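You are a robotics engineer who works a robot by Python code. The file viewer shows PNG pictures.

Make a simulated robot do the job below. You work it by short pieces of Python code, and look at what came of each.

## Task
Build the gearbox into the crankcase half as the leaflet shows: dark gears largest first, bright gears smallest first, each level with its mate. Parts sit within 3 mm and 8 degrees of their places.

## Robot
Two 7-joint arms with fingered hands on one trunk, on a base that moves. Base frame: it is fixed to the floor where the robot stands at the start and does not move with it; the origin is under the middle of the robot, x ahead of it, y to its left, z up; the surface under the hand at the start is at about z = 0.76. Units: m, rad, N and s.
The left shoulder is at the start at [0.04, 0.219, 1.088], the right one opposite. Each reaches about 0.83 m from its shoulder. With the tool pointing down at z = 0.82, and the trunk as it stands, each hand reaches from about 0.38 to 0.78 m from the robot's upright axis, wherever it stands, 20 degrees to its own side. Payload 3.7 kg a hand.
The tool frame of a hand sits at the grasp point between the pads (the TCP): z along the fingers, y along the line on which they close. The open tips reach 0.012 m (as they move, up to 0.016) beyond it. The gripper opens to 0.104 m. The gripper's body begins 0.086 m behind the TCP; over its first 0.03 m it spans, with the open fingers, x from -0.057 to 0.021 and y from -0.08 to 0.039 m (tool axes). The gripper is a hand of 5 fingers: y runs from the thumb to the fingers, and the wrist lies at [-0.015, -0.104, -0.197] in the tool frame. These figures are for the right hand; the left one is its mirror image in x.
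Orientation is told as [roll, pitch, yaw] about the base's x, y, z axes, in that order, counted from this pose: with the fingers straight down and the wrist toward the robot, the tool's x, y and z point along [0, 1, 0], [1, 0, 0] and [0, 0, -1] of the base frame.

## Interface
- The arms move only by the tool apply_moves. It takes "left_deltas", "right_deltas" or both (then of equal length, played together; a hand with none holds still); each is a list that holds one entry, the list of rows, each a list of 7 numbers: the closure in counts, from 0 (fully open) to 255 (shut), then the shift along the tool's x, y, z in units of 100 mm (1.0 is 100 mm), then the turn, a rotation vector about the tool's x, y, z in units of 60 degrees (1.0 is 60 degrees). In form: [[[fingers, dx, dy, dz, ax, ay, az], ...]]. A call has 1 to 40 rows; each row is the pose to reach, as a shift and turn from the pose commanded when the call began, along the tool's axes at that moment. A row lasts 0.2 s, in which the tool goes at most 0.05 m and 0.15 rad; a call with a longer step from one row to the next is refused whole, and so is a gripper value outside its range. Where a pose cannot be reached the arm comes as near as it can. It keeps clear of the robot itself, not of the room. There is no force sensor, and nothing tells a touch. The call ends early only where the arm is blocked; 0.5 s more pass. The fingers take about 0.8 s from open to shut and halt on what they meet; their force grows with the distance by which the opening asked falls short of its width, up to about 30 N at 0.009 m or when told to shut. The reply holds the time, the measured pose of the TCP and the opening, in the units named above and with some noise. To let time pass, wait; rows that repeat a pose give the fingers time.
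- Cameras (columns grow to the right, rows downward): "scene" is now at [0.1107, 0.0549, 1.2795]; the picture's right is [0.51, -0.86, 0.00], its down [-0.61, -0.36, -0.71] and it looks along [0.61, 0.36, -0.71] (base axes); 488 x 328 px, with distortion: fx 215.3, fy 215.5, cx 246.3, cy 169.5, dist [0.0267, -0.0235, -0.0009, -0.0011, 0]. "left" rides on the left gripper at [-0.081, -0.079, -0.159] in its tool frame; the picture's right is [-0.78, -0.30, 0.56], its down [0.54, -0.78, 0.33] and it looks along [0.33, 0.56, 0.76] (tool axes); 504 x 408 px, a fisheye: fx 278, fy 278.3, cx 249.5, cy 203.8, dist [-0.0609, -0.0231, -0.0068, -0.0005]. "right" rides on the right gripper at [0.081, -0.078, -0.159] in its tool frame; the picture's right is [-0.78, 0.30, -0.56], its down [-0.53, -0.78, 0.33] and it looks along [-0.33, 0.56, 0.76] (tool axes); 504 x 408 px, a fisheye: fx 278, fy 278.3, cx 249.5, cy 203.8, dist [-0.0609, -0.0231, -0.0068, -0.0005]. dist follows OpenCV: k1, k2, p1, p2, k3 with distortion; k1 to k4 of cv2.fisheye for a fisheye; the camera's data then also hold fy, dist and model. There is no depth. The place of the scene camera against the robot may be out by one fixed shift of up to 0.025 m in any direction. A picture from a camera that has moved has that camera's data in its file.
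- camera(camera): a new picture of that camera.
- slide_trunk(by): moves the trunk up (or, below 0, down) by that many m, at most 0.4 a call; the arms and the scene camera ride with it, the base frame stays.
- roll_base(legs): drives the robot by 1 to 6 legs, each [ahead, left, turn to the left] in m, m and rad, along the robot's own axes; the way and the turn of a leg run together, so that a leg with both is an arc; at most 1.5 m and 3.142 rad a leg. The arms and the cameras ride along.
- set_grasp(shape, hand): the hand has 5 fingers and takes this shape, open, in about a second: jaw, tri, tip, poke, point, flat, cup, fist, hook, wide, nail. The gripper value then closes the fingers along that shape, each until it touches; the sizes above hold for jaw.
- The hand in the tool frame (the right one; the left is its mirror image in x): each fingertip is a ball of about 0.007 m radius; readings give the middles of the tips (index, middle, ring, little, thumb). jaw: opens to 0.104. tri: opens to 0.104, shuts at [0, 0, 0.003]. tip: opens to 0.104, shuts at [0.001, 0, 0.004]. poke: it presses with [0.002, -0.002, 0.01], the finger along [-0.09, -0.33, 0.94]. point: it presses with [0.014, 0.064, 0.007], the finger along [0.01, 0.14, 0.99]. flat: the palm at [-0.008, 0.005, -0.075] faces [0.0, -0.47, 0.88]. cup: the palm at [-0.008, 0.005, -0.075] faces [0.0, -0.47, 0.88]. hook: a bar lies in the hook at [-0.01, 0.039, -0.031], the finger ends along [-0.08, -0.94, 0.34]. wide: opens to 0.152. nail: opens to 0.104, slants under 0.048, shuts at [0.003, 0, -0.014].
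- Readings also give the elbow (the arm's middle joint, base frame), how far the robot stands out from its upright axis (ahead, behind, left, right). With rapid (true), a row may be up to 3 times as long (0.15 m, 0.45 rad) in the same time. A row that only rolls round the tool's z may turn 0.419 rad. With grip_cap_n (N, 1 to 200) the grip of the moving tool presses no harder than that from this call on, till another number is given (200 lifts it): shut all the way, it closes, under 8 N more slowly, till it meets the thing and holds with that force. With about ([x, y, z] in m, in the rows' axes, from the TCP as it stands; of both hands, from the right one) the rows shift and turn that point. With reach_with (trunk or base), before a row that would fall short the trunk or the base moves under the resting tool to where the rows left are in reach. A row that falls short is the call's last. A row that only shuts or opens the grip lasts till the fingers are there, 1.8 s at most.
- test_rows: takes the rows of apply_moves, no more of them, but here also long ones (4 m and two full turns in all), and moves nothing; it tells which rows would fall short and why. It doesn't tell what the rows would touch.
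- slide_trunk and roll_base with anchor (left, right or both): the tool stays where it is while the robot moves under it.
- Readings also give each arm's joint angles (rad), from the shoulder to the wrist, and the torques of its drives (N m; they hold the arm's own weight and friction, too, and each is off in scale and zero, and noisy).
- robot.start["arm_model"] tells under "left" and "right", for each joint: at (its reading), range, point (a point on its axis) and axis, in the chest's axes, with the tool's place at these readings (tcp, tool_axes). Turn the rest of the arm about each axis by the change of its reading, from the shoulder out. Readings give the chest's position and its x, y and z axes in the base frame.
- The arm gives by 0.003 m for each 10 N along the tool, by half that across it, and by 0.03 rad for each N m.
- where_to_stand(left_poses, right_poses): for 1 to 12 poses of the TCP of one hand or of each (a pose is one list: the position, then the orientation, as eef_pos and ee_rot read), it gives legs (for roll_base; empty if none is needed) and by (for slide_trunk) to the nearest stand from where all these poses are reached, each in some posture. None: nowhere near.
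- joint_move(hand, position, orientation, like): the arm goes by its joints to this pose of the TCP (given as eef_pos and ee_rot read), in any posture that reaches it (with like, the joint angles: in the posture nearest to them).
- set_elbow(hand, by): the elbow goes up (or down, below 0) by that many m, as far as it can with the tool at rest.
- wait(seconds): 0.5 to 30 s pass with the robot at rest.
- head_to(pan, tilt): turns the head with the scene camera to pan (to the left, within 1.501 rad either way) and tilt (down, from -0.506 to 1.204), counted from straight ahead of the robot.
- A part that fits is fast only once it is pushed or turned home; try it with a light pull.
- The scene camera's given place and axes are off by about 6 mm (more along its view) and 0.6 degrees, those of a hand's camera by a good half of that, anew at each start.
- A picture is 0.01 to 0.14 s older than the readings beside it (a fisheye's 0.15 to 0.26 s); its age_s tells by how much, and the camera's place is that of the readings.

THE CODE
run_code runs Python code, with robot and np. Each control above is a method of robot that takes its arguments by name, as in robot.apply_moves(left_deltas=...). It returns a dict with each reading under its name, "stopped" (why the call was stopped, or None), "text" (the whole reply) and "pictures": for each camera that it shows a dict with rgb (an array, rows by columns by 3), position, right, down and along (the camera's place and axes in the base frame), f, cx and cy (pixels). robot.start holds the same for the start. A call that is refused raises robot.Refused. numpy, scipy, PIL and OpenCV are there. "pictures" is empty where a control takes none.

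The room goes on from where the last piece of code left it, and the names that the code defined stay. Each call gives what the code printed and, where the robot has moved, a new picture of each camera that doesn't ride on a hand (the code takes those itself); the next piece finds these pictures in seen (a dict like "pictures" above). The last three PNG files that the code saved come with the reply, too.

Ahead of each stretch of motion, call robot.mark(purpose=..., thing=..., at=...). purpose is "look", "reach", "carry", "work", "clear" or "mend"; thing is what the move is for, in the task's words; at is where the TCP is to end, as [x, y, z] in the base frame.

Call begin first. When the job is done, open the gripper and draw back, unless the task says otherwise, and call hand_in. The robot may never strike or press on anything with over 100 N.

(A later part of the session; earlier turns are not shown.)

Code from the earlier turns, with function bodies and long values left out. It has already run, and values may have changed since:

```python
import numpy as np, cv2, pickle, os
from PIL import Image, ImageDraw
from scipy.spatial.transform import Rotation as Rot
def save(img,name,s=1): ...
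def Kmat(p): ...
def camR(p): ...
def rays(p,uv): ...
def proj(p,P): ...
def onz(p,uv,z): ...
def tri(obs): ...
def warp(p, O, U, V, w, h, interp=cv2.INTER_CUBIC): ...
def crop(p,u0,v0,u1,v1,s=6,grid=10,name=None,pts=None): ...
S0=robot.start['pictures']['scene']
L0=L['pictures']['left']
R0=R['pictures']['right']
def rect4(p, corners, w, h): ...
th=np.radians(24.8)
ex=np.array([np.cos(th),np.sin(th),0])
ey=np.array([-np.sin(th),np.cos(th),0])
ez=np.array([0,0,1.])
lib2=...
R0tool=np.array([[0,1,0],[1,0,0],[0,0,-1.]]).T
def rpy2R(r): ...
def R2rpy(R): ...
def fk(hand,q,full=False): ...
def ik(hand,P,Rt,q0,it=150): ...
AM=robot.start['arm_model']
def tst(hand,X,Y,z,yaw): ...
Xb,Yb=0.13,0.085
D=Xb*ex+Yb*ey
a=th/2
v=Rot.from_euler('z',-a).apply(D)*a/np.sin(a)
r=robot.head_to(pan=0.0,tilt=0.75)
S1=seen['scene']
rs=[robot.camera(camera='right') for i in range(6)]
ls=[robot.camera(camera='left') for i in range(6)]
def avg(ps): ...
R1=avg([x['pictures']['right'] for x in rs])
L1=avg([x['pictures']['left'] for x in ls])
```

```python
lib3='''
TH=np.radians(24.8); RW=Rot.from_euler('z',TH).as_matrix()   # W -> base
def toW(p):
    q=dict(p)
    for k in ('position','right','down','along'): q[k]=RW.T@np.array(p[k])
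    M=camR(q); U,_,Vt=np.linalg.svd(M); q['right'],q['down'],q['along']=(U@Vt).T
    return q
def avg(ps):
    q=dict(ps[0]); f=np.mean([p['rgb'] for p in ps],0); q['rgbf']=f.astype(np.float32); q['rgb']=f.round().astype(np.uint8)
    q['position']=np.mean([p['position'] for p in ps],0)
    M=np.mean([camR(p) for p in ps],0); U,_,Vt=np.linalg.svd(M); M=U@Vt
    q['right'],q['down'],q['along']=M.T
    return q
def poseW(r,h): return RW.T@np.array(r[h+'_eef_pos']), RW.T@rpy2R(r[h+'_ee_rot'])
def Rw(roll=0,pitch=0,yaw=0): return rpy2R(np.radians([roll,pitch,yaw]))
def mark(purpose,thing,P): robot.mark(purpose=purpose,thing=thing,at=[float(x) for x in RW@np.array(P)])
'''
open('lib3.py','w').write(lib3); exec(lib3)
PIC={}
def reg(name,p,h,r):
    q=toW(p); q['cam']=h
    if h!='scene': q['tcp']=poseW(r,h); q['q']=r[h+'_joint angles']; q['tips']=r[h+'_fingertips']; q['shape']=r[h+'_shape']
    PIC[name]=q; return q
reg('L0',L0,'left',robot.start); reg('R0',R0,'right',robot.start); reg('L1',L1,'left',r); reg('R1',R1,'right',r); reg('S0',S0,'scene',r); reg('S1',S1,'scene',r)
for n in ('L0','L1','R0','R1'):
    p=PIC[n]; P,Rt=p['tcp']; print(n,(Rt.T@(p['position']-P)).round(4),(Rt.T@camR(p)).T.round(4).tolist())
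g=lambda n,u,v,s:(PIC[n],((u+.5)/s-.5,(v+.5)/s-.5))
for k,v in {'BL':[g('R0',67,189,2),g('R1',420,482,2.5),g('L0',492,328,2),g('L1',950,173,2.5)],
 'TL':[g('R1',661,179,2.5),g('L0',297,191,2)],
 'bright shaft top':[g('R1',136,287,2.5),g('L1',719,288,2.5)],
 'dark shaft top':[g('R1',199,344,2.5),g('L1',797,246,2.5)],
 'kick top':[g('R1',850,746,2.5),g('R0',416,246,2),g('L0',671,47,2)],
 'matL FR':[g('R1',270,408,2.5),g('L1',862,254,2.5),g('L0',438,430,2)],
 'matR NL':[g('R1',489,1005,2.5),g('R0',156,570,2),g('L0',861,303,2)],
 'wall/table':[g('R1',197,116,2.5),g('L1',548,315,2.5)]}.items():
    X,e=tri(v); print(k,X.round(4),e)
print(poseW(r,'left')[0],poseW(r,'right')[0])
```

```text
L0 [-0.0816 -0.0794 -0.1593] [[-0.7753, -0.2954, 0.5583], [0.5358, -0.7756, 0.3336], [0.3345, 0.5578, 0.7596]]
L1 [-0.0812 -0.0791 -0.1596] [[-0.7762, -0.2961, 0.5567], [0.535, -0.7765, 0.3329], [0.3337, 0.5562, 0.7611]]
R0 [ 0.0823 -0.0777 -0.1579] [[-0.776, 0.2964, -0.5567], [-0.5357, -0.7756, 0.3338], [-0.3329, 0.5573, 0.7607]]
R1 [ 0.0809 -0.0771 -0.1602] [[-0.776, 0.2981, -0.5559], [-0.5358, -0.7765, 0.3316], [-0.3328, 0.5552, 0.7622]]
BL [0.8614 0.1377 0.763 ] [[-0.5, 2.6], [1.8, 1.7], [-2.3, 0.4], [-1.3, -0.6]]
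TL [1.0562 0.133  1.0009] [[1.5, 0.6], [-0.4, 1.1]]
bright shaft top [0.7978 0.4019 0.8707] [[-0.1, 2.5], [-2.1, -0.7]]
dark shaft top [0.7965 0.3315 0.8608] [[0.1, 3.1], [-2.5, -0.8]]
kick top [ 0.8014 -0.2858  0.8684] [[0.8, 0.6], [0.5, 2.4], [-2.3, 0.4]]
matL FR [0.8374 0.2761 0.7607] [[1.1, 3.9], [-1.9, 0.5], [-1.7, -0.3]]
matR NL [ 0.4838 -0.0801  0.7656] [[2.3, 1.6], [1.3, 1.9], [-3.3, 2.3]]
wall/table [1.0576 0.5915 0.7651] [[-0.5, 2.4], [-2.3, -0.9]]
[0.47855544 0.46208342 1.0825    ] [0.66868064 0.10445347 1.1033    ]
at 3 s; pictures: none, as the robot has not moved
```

```python
from scipy.optimize import minimize
from matplotlib.path import Path as MPath
```

```text
Traceback (most recent call last):
  File "code8", line 3, in <module>
    from matplotlib.path import Path as MPath
ModuleNotFoundError: No module named 'matplotlib'
at 3 s; pictures: none, as the robot has not moved
```

```python
from scipy.optimize import minimize
EXT={}
for h,ns in (('left',('L0','L1')),('right',('R0','R1'))):
    t=np.mean([PIC[n]['tcp'][1].T@(PIC[n]['position']-PIC[n]['tcp'][0]) for n in ns],0)
    M=np.mean([PIC[n]['tcp'][1].T@camR(PIC[n]) for n in ns],0); U,_,Vt=np.linalg.svd(M); EXT[h]=(t,U@Vt)
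def virt(h,P,Rt):
    q=dict(PIC['R1' if h=='right' else 'L1']); t,M=EXT[h]; q['position']=P+Rt@t; q['right'],q['down'],q['along']=(Rt@M).T; return q
poly=np.array([(250,183),(283,163),(325,147),(350,155),(390,187),(447,242),(520,240),(520,420),(390,420),(375,350),(342,315),(338,285),(280,315),(245,333),(212,343),(203,327),(215,310),(258,283),(265,255),(255,195)],np.float32)
LBL=np.array([0.863,0.138,0.765]); lean=np.radians(36); LV=np.array([np.sin(lean),0,np.cos(lean)]); LU=np.array([0,-1.,0]); LN=np.array([-np.cos(lean),0,np.sin(lean)])
box=np.array([[x,y,z] for x in(-0.058,0.024) for y in(-0.068,0.074) for z in(-0.129,0.011)])
chestW=RW.T@np.array([0.086,0.1345,1.088]); Rch=RW.T@np.array(r['chest axes']).T
def ikW(h,P,Rt,q0): return ik(h,Rch.T@(P-chestW),Rch.T@Rt,q0,80)
def cost(x,G,verbose=False):
    P=x[:3]; Rt=rpy2R(x[3:]); c=virt('right',P,Rt)
    uv=proj(c,G); du=proj(c,G+LU*0.001)-uv; dv=proj(c,G+LV*0.001)-uv
    dens=np.sqrt(np.abs(du[:,0]*dv[:,1]-du[:,1]*dv[:,0]))
    m=np.minimum.reduce([uv[:,0],504-uv[:,0],uv[:,1],408-uv[:,1],275-np.hypot(uv[:,0]-250,uv[:,1]-204),np.array([-cv2.pointPolygonTest(poly,(float(a),float(b)),True) for a,b in uv])])
    B=P+box@Rt.T; cl=((B-LBL)@LN).min(); zl=B[:,2].min()
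    if verbose: print('dens',dens.min().round(2),dens.mean().round(2),'margin',m.min().round(1),'clear',cl.round(3),'zlow',zl.round(3))
    return -np.log(dens).mean()+1e-3*(np.maximum(0,8-m)**2).sum()+3e3*max(0,0.03-cl)**2+3e3*max(0,0.90-zl)**2+0.05*(x[3:]**2).sum()
looks=[]
for u0,u1 in ((0.0,0.21),(0.21,0.42)):
    G=np.array([LBL+LU*u+LV*v for u in np.linspace(u0,u1,4) for v in np.linspace(0.005,0.265,4)])
    x0=np.array([0.8,0.138-u1-0.05,0.95,0,-0.2,0])
    s=minimize(cost,x0,args=(G,),method='Powell'); s=minimize(cost,s.x,args=(G,),method='Nelder-Mead',options=dict(maxiter=3000))
    print(s.x[:3].round(3),np.degrees(s.x[3:]).round(0)); cost(s.x,G,True); looks.append(s.x)
    print(ikW('right',s.x[:3],rpy2R(s.x[3:]),r['right_joint angles']))
```

```text
[ 0.877 -0.039  0.933] [ -5. -17. -20.]
dens 0.67 0.93 margin 7.8 clear 0.03 zlow 0.9
(array([ 1.46802499,  0.09513261, -1.29714636,  0.80174116,  0.44742498,
       -1.26167366,  1.08437362]), np.float64(1.6793222592819967e-16), np.float64(0.4965626073663949))
[ 0.877 -0.249  0.933] [ -5. -18. -19.]
dens 0.67 0.93 margin 7.8 clear 0.03 zlow 0.9
(array([ 1.38846417,  0.51833814, -1.14518865,  0.95795942,  0.52772221,
       -1.08844084,  0.80803316]), np.float64(1.7892462559102044e-16), np.float64(0.9186891601804779))
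at 3 s; pictures: none, as the robot has not moved
```

```python
from scipy.optimize import least_squares
obsL=[('BL',g('R0',67,189,2)),('BL',g('R1',420,482,2.5)),('BL',g('L0',492,328,2)),('BL',g('L1',950,173,2.5)),('TL',g('R1',661,179,2.5)),('TL',g('L0',297,191,2)),('TR',g('R0',490,30,2)),('BR',g('R0',377,253,2)),
('BL',g('S0',703,389,3)),('TL',g('S0',706,141,3)),('TR',g('S0',1060,146,3)),('BR',g('S0',1023,401,3))]
def res(x):
    O=x[:3]; V=np.array([np.sin(x[3]),0,np.cos(x[3])])*x[4]; U=LU*x[5]; C={'BL':O,'TL':O+V,'TR':O+V+U,'BR':O+U}; e=[]
    for k,(p,uv) in obsL:
        sh=x[6:9] if p['cam']=='scene' else 0
        e+=list(proj(p,C[k]-sh)[0]-uv)
    return np.array(e+list(x[6:9]*50))
s=least_squares(res,[0.863,0.138,0.765,0.6,0.3,0.42,0,0,0]); print(s.x.round(4),np.degrees(s.x[3]),s.fun.round(1))
lib4='''
from scipy.spatial.transform import Slerp
def rotang(A,B): return np.linalg.norm(Rot.from_matrix(A.T@B).as_rotvec())
def rows_for(h,poses,grips):
    P0,Rt0=CMD[h]; rows=[]
    for (P,Rt),gv in zip(poses,grips):
        rows.append([float(gv)]+list(map(float,Rt0.T@(P-P0)*10))+list(map(float,Rot.from_matrix(Rt0.T@Rt).as_rotvec()/np.radians(60))))
    return rows
def path(h,wps,step=0.04,astep=0.13,blend=0.03,start=None,ease=True,nmin=1):
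    """wps: list of (P,R); corners are rounded; returns poses, one a row"""
    W=[start or CMD[h]]+[(np.array(P,float),Rt) for P,Rt in wps]
    D=[]
    for (Pa,Ra),(Pb,Rb) in zip(W[:-1],W[1:]):
        rv=Rot.from_matrix(Ra.T@Rb).as_rotvec()
        n=max(1,int(np.ceil(max(np.linalg.norm(Pb-Pa),np.linalg.norm(rv)*step/astep)/0.001)))
        for i in range(n): D.append((Pa+(Pb-Pa)*i/n,Ra@Rot.from_rotvec(rv*i/n).as_matrix()))
    D.append(W[-1])
    Ps=np.array([d[0] for d in D]); N=len(D); k=int(blend/0.001)
    if len(W)>2 and k>0:
        Q=Ps.copy()
        for i in range(N):
            w=min(k,i,N-1-i); Q[i]=Ps[i-w:i+w+1].mean(0)
        Ps=Q
    L=(N-1)*0.001; n=max(nmin,int(np.ceil(L/step)))
    if ease and L>step*1.5:
        w=np.array([0.5]+[1.]*(n-1)+[0.55,0.25]) 
        while L*w.max()/w.sum()>step: w=np.r_[w[:1],1.,w[1:]]
    else: w=np.ones(n)
    s=np.cumsum(w)/w.sum()*(N-1); out=[]
    for t in s:
        i=min(int(t),N-2); f=t-i
        out.append((Ps[i]*(1-f)+Ps[i+1]*f,D[i][1]@Rot.from_rotvec(Rot.from_matrix(D[i][1].T@D[i+1][1]).as_rotvec()*f).as_matrix()))
    return out
def play(moves,test=False,quiet=False,**kw):
    """moves: {hand:(poses,grips)}"""
    global LAST
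    n=max(len(v[0]) for v in moves.values()); a={}; end={}
    for h,(poses,grips) in moves.items():
        if grips is None: grips=GRIP[h]
        if np.isscalar(grips): grips=[grips]*len(poses)
        poses=list(poses)+[poses[-1]]*(n-len(poses)); grips=list(grips)+[grips[-1]]*(n-len(grips))
        a[h+'_deltas']=[rows_for(h,poses,grips)]; end[h]=(poses[-1],grips[-1])
    if test: 
        t=robot.test_rows(**a); print(t['text']); return t
    r=robot.apply_moves(**a,**kw); LAST=r
    for h,(po,gv) in end.items(): CMD[h]=po; GRIP[h]=gv
    LOG.append((dict(end),{k:v for k,v in r.items() if k not in('pictures','text')}))
    if r['stopped']: print('STOPPED',r['stopped'])
    if not quiet:
        for h in moves: state(h)
    return r
def state(h,r=None):
    r=r or LAST; P,Rt=poseW(r,h)
    print(h,'t',r['time_s'],'P',P.round(4),'rpy',np.degrees(R2rpy(Rt)).round(1),'err mm',((P-CMD[h][0])*1000).round(1),'deg',np.degrees(Rot.from_matrix(Rt@CMD[h][1].T).as_rotvec()).round(2),'gap',r[h+'_finger_gap'],'q',r[h+'_joint angles'])
def shot(name,h,n=8):
    p=avg([robot.camera(camera=h)['pictures'][h] for i in range(n)]); q=reg(name,p,h,LAST)
    if h!='scene': q['cmd']=CMD[h]
    return q
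'''
open('lib4.py','w').write(lib4); exec(lib4)
LAST=r; LOG=[]; GRIP={'left':0,'right':0}
yawW=np.degrees(0.424-TH)
CMD={h:(poseW(r,h)[0],Rw(0,0,yawW)) for h in('left','right')}
print(CMD)
```

```text
[ 0.8654  0.1373  0.7606  0.5642  0.303   0.4216  0.014   0.0102 -0.0189] 32.328945052737595 [ 0.3  2.   2.4  0.8 -2.6  0.  -2.  -0.8  0.9  0.5 -2.8  1.  -1.   2.
 -0.1  2.5 -0.7 -0.8  1.4 -1.1 -0.2  0.8 -0.6  1.2  0.7  0.5 -0.9]
{'left': (array([0.47855544, 0.46208342, 1.0825    ]), array([[ 0.00884154,  0.99996091,  0.        ],
       [ 0.99996091, -0.00884154,  0.        ],
       [ 0.        ,  0.        , -1.        ]])), 'right': (array([0.66868064, 0.10445347, 1.1033    ]), array([[ 0.00884154,  0.99996091,  0.        ],
       [ 0.99996091, -0.00884154,  0.        ],
       [ 0.        ,  0.        , -1.        ]]))}
at 3 s; pictures: none, as the robot has not moved
```

```python
LBL=np.array([0.865,0.137,0.761]); lean=np.radians(32); LV=np.array([np.sin(lean),0,np.cos(lean)]); LN=np.array([-np.cos(lean),0,np.sin(lean)])
looks=[]
for u0,u1 in ((0.03,0.21),(0.215,0.41)):
    G=np.array([LBL+LU*u+LV*v for u in np.linspace(u0,u1,4) for v in np.linspace(0.01,0.265,4)])
    best=None
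    for x0 in ([0.8,0.138-u1-0.05,0.95,0,-0.2,0],[0.86,0.138-u1+0.03,0.93,-0.1,-0.3,-0.35],[0.85,0.138-u1,0.95,0,-0.6,0.3]):
        s=minimize(cost,np.array(x0),args=(G,),method='Nelder-Mead',options=dict(maxiter=2500,initial_simplex=np.array(x0)+np.r_[np.zeros((1,6)),np.diag([.03]*3+[.2]*3)]))
        if best is None or s.fun<best.fun: best=s
    s=best
    print(s.x[:3].round(3),np.degrees(s.x[3:]).round(0)); cost(s.x,G,True); looks.append(s.x)
x=looks[0]; ps=path('right',[(x[:3],rpy2R(x[3:]))]); print(len(ps))
t=play({'right':(ps,0)},test=True)
```

```text
[ 0.871 -0.063  0.936] [ -7. -21. -25.]
dens 0.67 0.96 margin 7.8 clear 0.03 zlow 0.9
[ 0.869 -0.252  0.935] [ -5. -20. -23.]
dens 0.66 0.95 margin 7.8 clear 0.03 zlow 0.9
10
every row is in reach
right fingertips at the last pose, as now bent (base frame): [[0.872, 0.312, 0.955], [0.872, 0.295, 0.956], [0.87, 0.278, 0.962], [0.861, 0.266, 0.981], [0.761, 0.306, 0.916]]
at 3 s; pictures: scene
```

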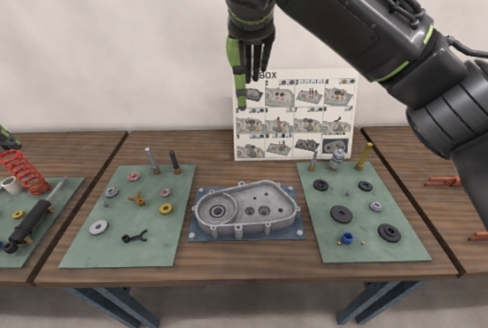

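```python
mark('look','leaflet',x[:3])
r=play({'right':(ps,0)})
p=shot('R2','right',24)
save(p['rgb'],'r2.png',2.5)
def sharp(img,s=3,a=0.8):
    f=img.astype(np.float32); return np.clip(f+a*(f-cv2.GaussianBlur(f,(0,0),s)),0,255).astype(np.uint8)
def leaf(p,u0,u1,v0,v1,res=0.00016):
    return warp(p,LBL+LU*u0+LV*v1,LU*res,-LV*res,int((u1-u0)/res),int((v1-v0)/res),cv2.INTER_LANCZOS4)
save(sharp(leaf(p,-0.005,0.235,-0.005,0.28,0.0002),5),'leafA.png')
```

```text
right t 6.4 P [ 0.872  -0.0618  0.9373] rpy [ -7.  -20.5 -24.6] err mm [0.9 0.8 0.8] deg [-0.26  0.21  0.24] gap 0.1038 q [1.553, 0.136, -1.517, 0.857, 0.543, -1.319, 1.241]
at 6 s; pictures: scene, r2.png, leafA.png
```

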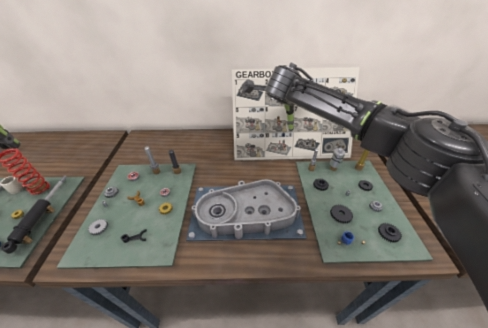

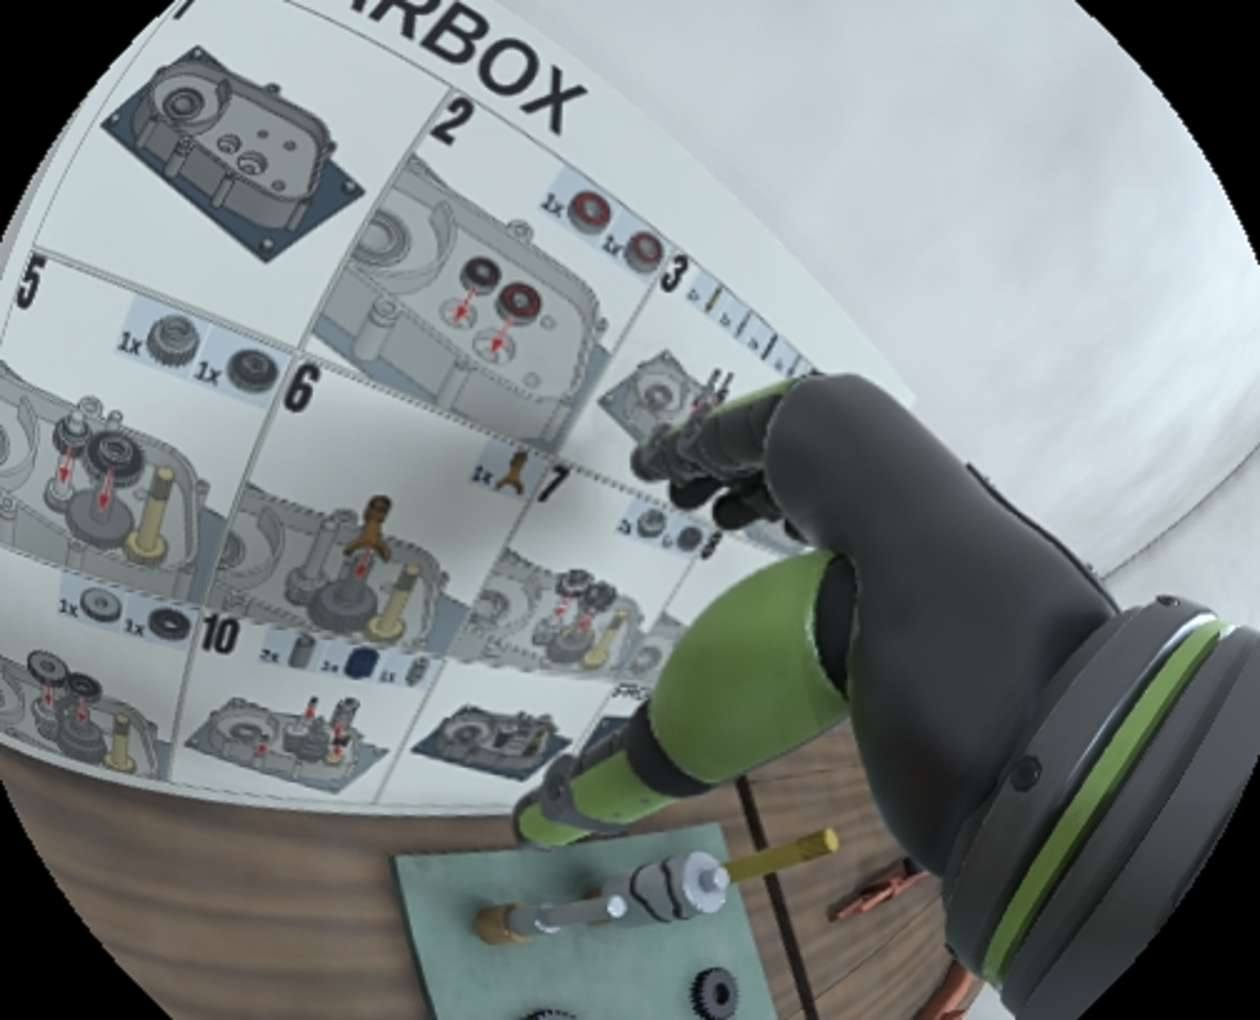

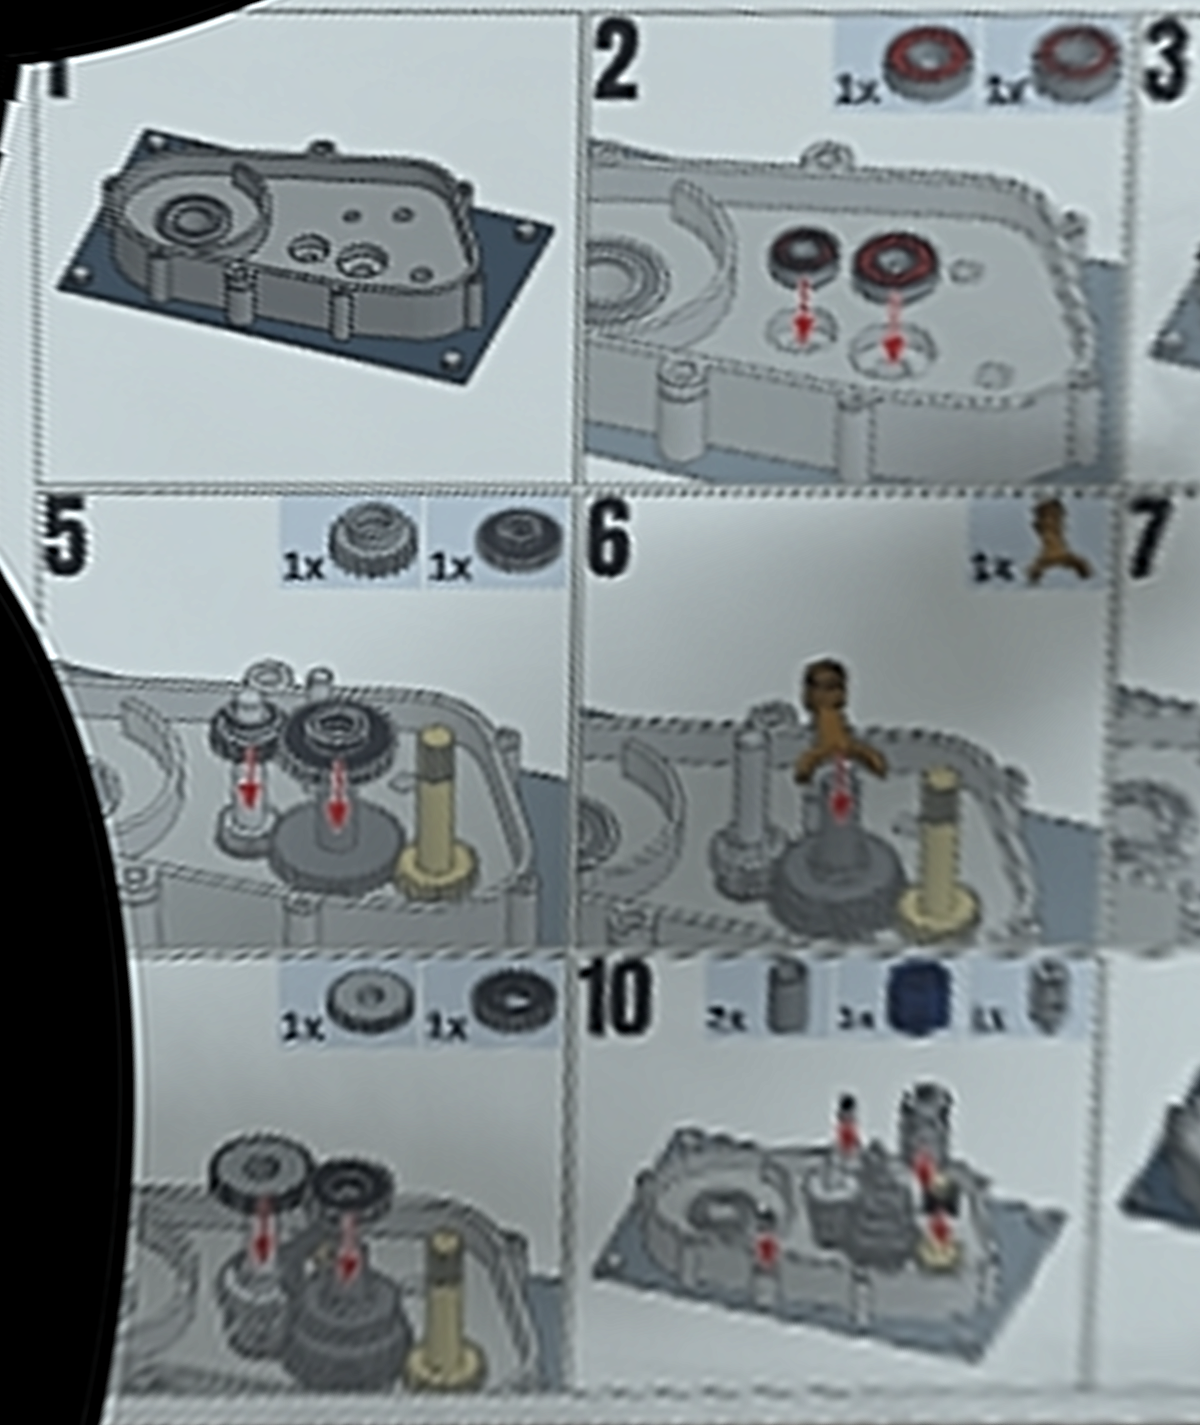

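```python
G=np.array([LBL+LU*u+LV*v for u in np.linspace(0.215,0.41,4) for v in (0.01,0.04,0.08,0.12,0.17,0.24)])
x0=looks[1]
s=minimize(cost,np.array(x0),args=(G,),method='Nelder-Mead',options=dict(maxiter=2500,initial_simplex=np.array(x0)+np.r_[np.zeros((1,6)),np.diag([.02]*3+[.15]*3)]))
x=s.x; print(x[:3].round(3),np.degrees(x[3:]).round(0)); cost(x,G,True)
ps=path('right',[(x[:3],rpy2R(x[3:]))])
t=play({'right':(ps,0)},test=True)
if 'every row is in reach' in t['text']:
    mark('look','leaflet',x[:3])
    r=play({'right':(ps,0)})
    p=shot('R3','right',24)
    save(p['rgb'],'r3.png',2.5)
    save(sharp(leaf(p,0.195,0.435,-0.005,0.28,0.0002),5),'leafB.png')
```

```text
[ 0.866 -0.252  0.936] [-16. -17.  -2.]
dens 0.71 0.93 margin 7.7 clear 0.03 zlow 0.9
every row is in reach
right fingertips at the last pose, as now bent (base frame): [[0.941, 0.159, 0.95], [0.947, 0.144, 0.954], [0.951, 0.129, 0.962], [0.947, 0.117, 0.983], [0.839, 0.11, 0.919]]
right t 8.2 P [ 0.8639 -0.2511  0.9377] rpy [-16.4 -16.6  -1.9] err mm [-1.9  0.6  1.8] deg [-0.39  0.26 -0.07] gap 0.1038 q [1.532, 0.641, -1.484, 1.089, 0.752, -0.948, 0.654]
at 8 s; pictures: scene, r3.png, leafB.png
```

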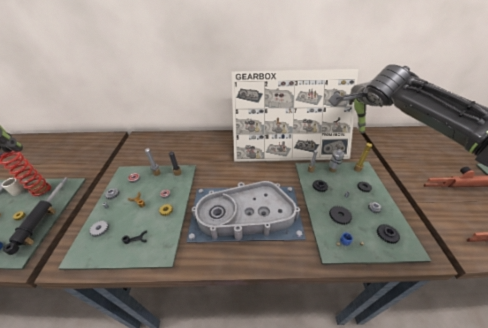

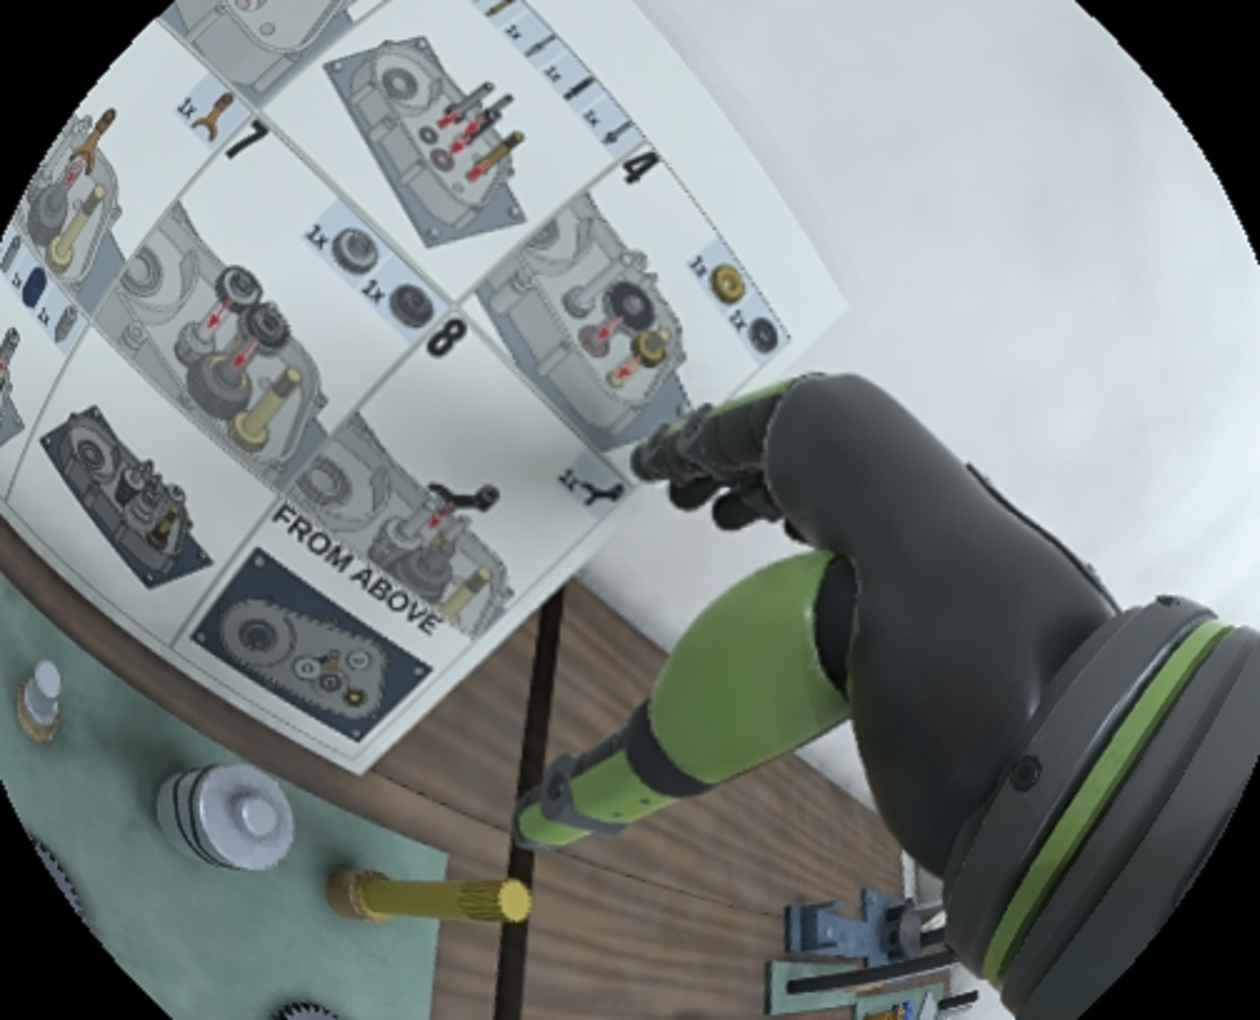

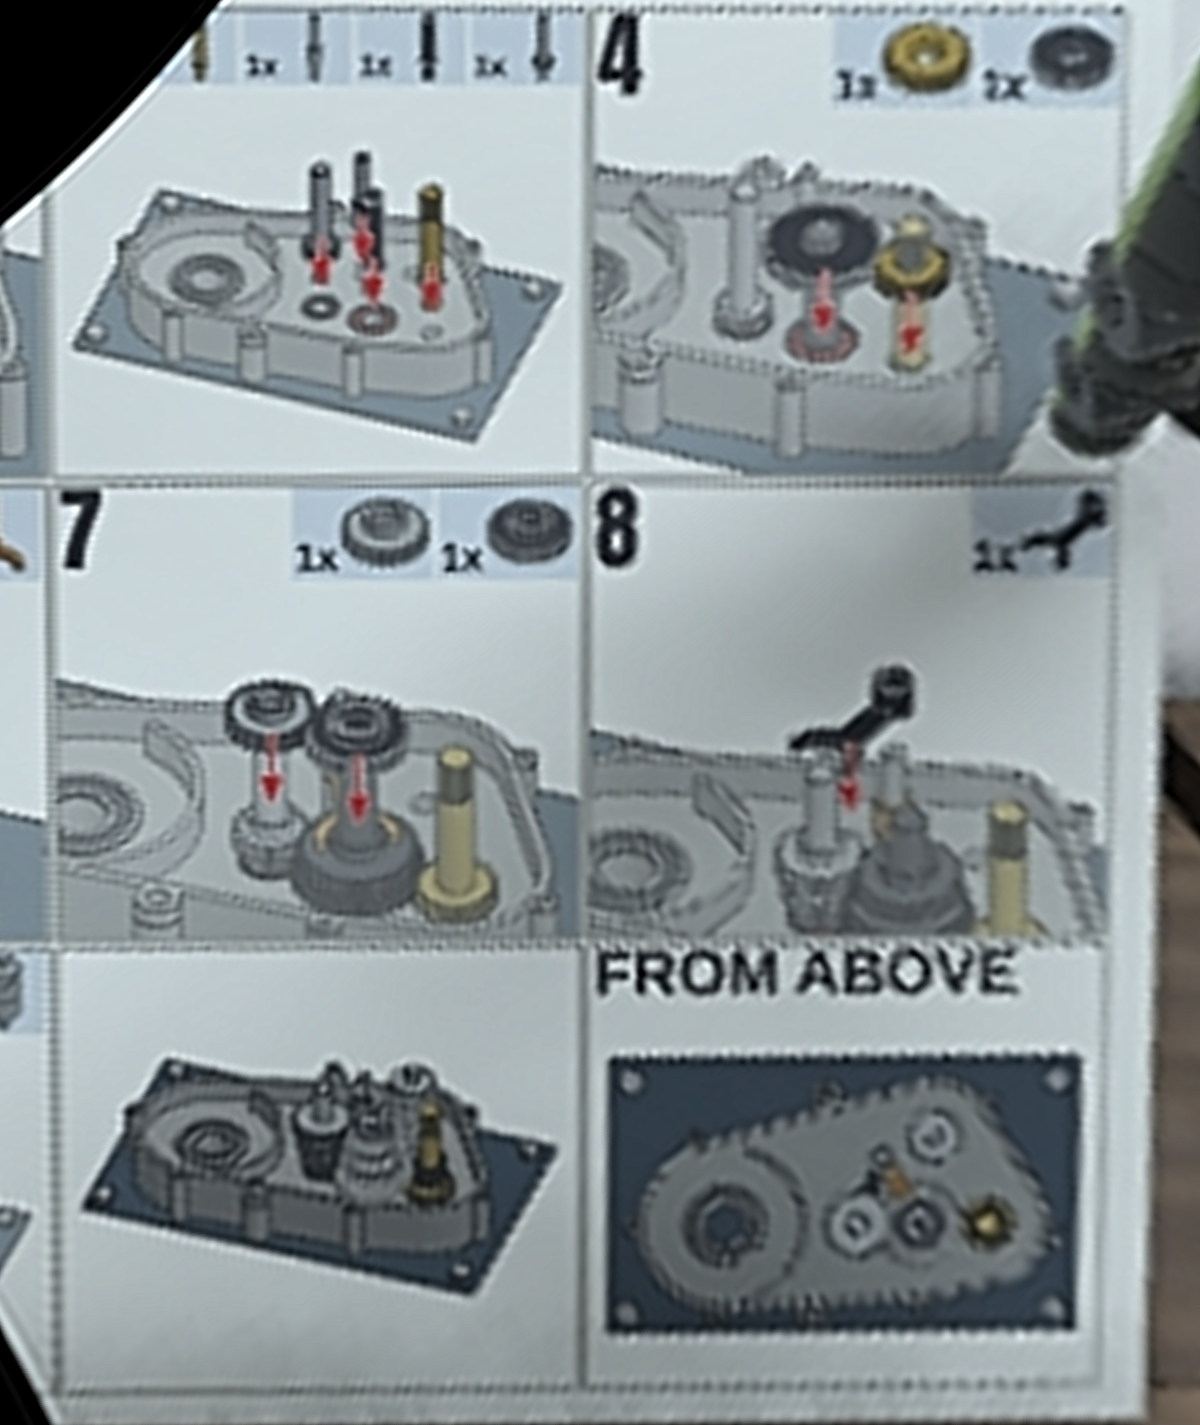

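```python
lib5='''
def top(p,X0,X1,Y0,Y1,z,res=0.0003,grid=0.02,name=None,circ=None,gain=1.0,off=0):
    w=int((Y1-Y0)/res); h=int((X1-X0)/res)
    img=warp(p,[X1,Y1,z],[0,-res,0],[-res,0,0],w,h)
    if gain!=1 or off: img=np.clip((img.astype(float)-off)*gain,0,255).astype(np.uint8)
    im=Image.fromarray(img); d=ImageDraw.Draw(im)
    if grid:
        Xs=np.arange(np.ceil(X0/grid)*grid,X1,grid); Ys=np.arange(np.ceil(Y0/grid)*grid,Y1,grid)
        for Y in Ys:
            x=(Y1-Y)/res; d.text((x-8,2),'%d'%round(Y*1000),fill=(255,255,0))
            for X in Xs:
                y=(X1-X)/res; d.line([(x-2,y),(x+2,y)],fill=(255,255,0)); d.line([(x,y-2),(x,y+2)],fill=(255,255,0))
        for X in Xs: d.text((2,(X1-X)/res-5),'%d'%round(X*1000),fill=(255,255,0))
    for c in circ or []:
        P=circ3(c[:3],c[3],48); Q=onz(p,proj(p,P),z)
        for q in Q:
            x=(Y1-q[1])/res; y=(X1-q[0])/res; d.ellipse([x-.8,y-.8,x+.8,y+.8],fill=(255,0,0))
    if name: im.save(name)
    return np.array(im)
def circ3(C,r,n=48,ax=None,ang=None):
    a=np.arange(n)*2*np.pi/n if ang is None else np.array(ang)
    P=np.stack([r*np.cos(a),r*np.sin(a),0*a],1)
    if ax is not None:
        ax=np.array(ax,float)/np.linalg.norm(ax); v=np.cross([0,0,1.],ax); s=np.linalg.norm(v)
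        if s>1e-9: P=Rot.from_rotvec(v/s*np.arctan2(s,ax[2])).apply(P)
    return P+np.array(C)
'''
open('lib5.py','w').write(lib5); exec(lib5)
top(PIC['R1'],0.52,0.76,-0.08,0.28,0.787,0.00028,name='a.png')
top(PIC['L1'],0.47,0.86,0.25,0.56,0.77,0.0003,name='b.png')
top(PIC['R0'],0.47,0.86,-0.37,-0.06,0.77,0.0003,name='c.png')
```

```text
at 8 s; pictures: a.png, b.png, c.png
```

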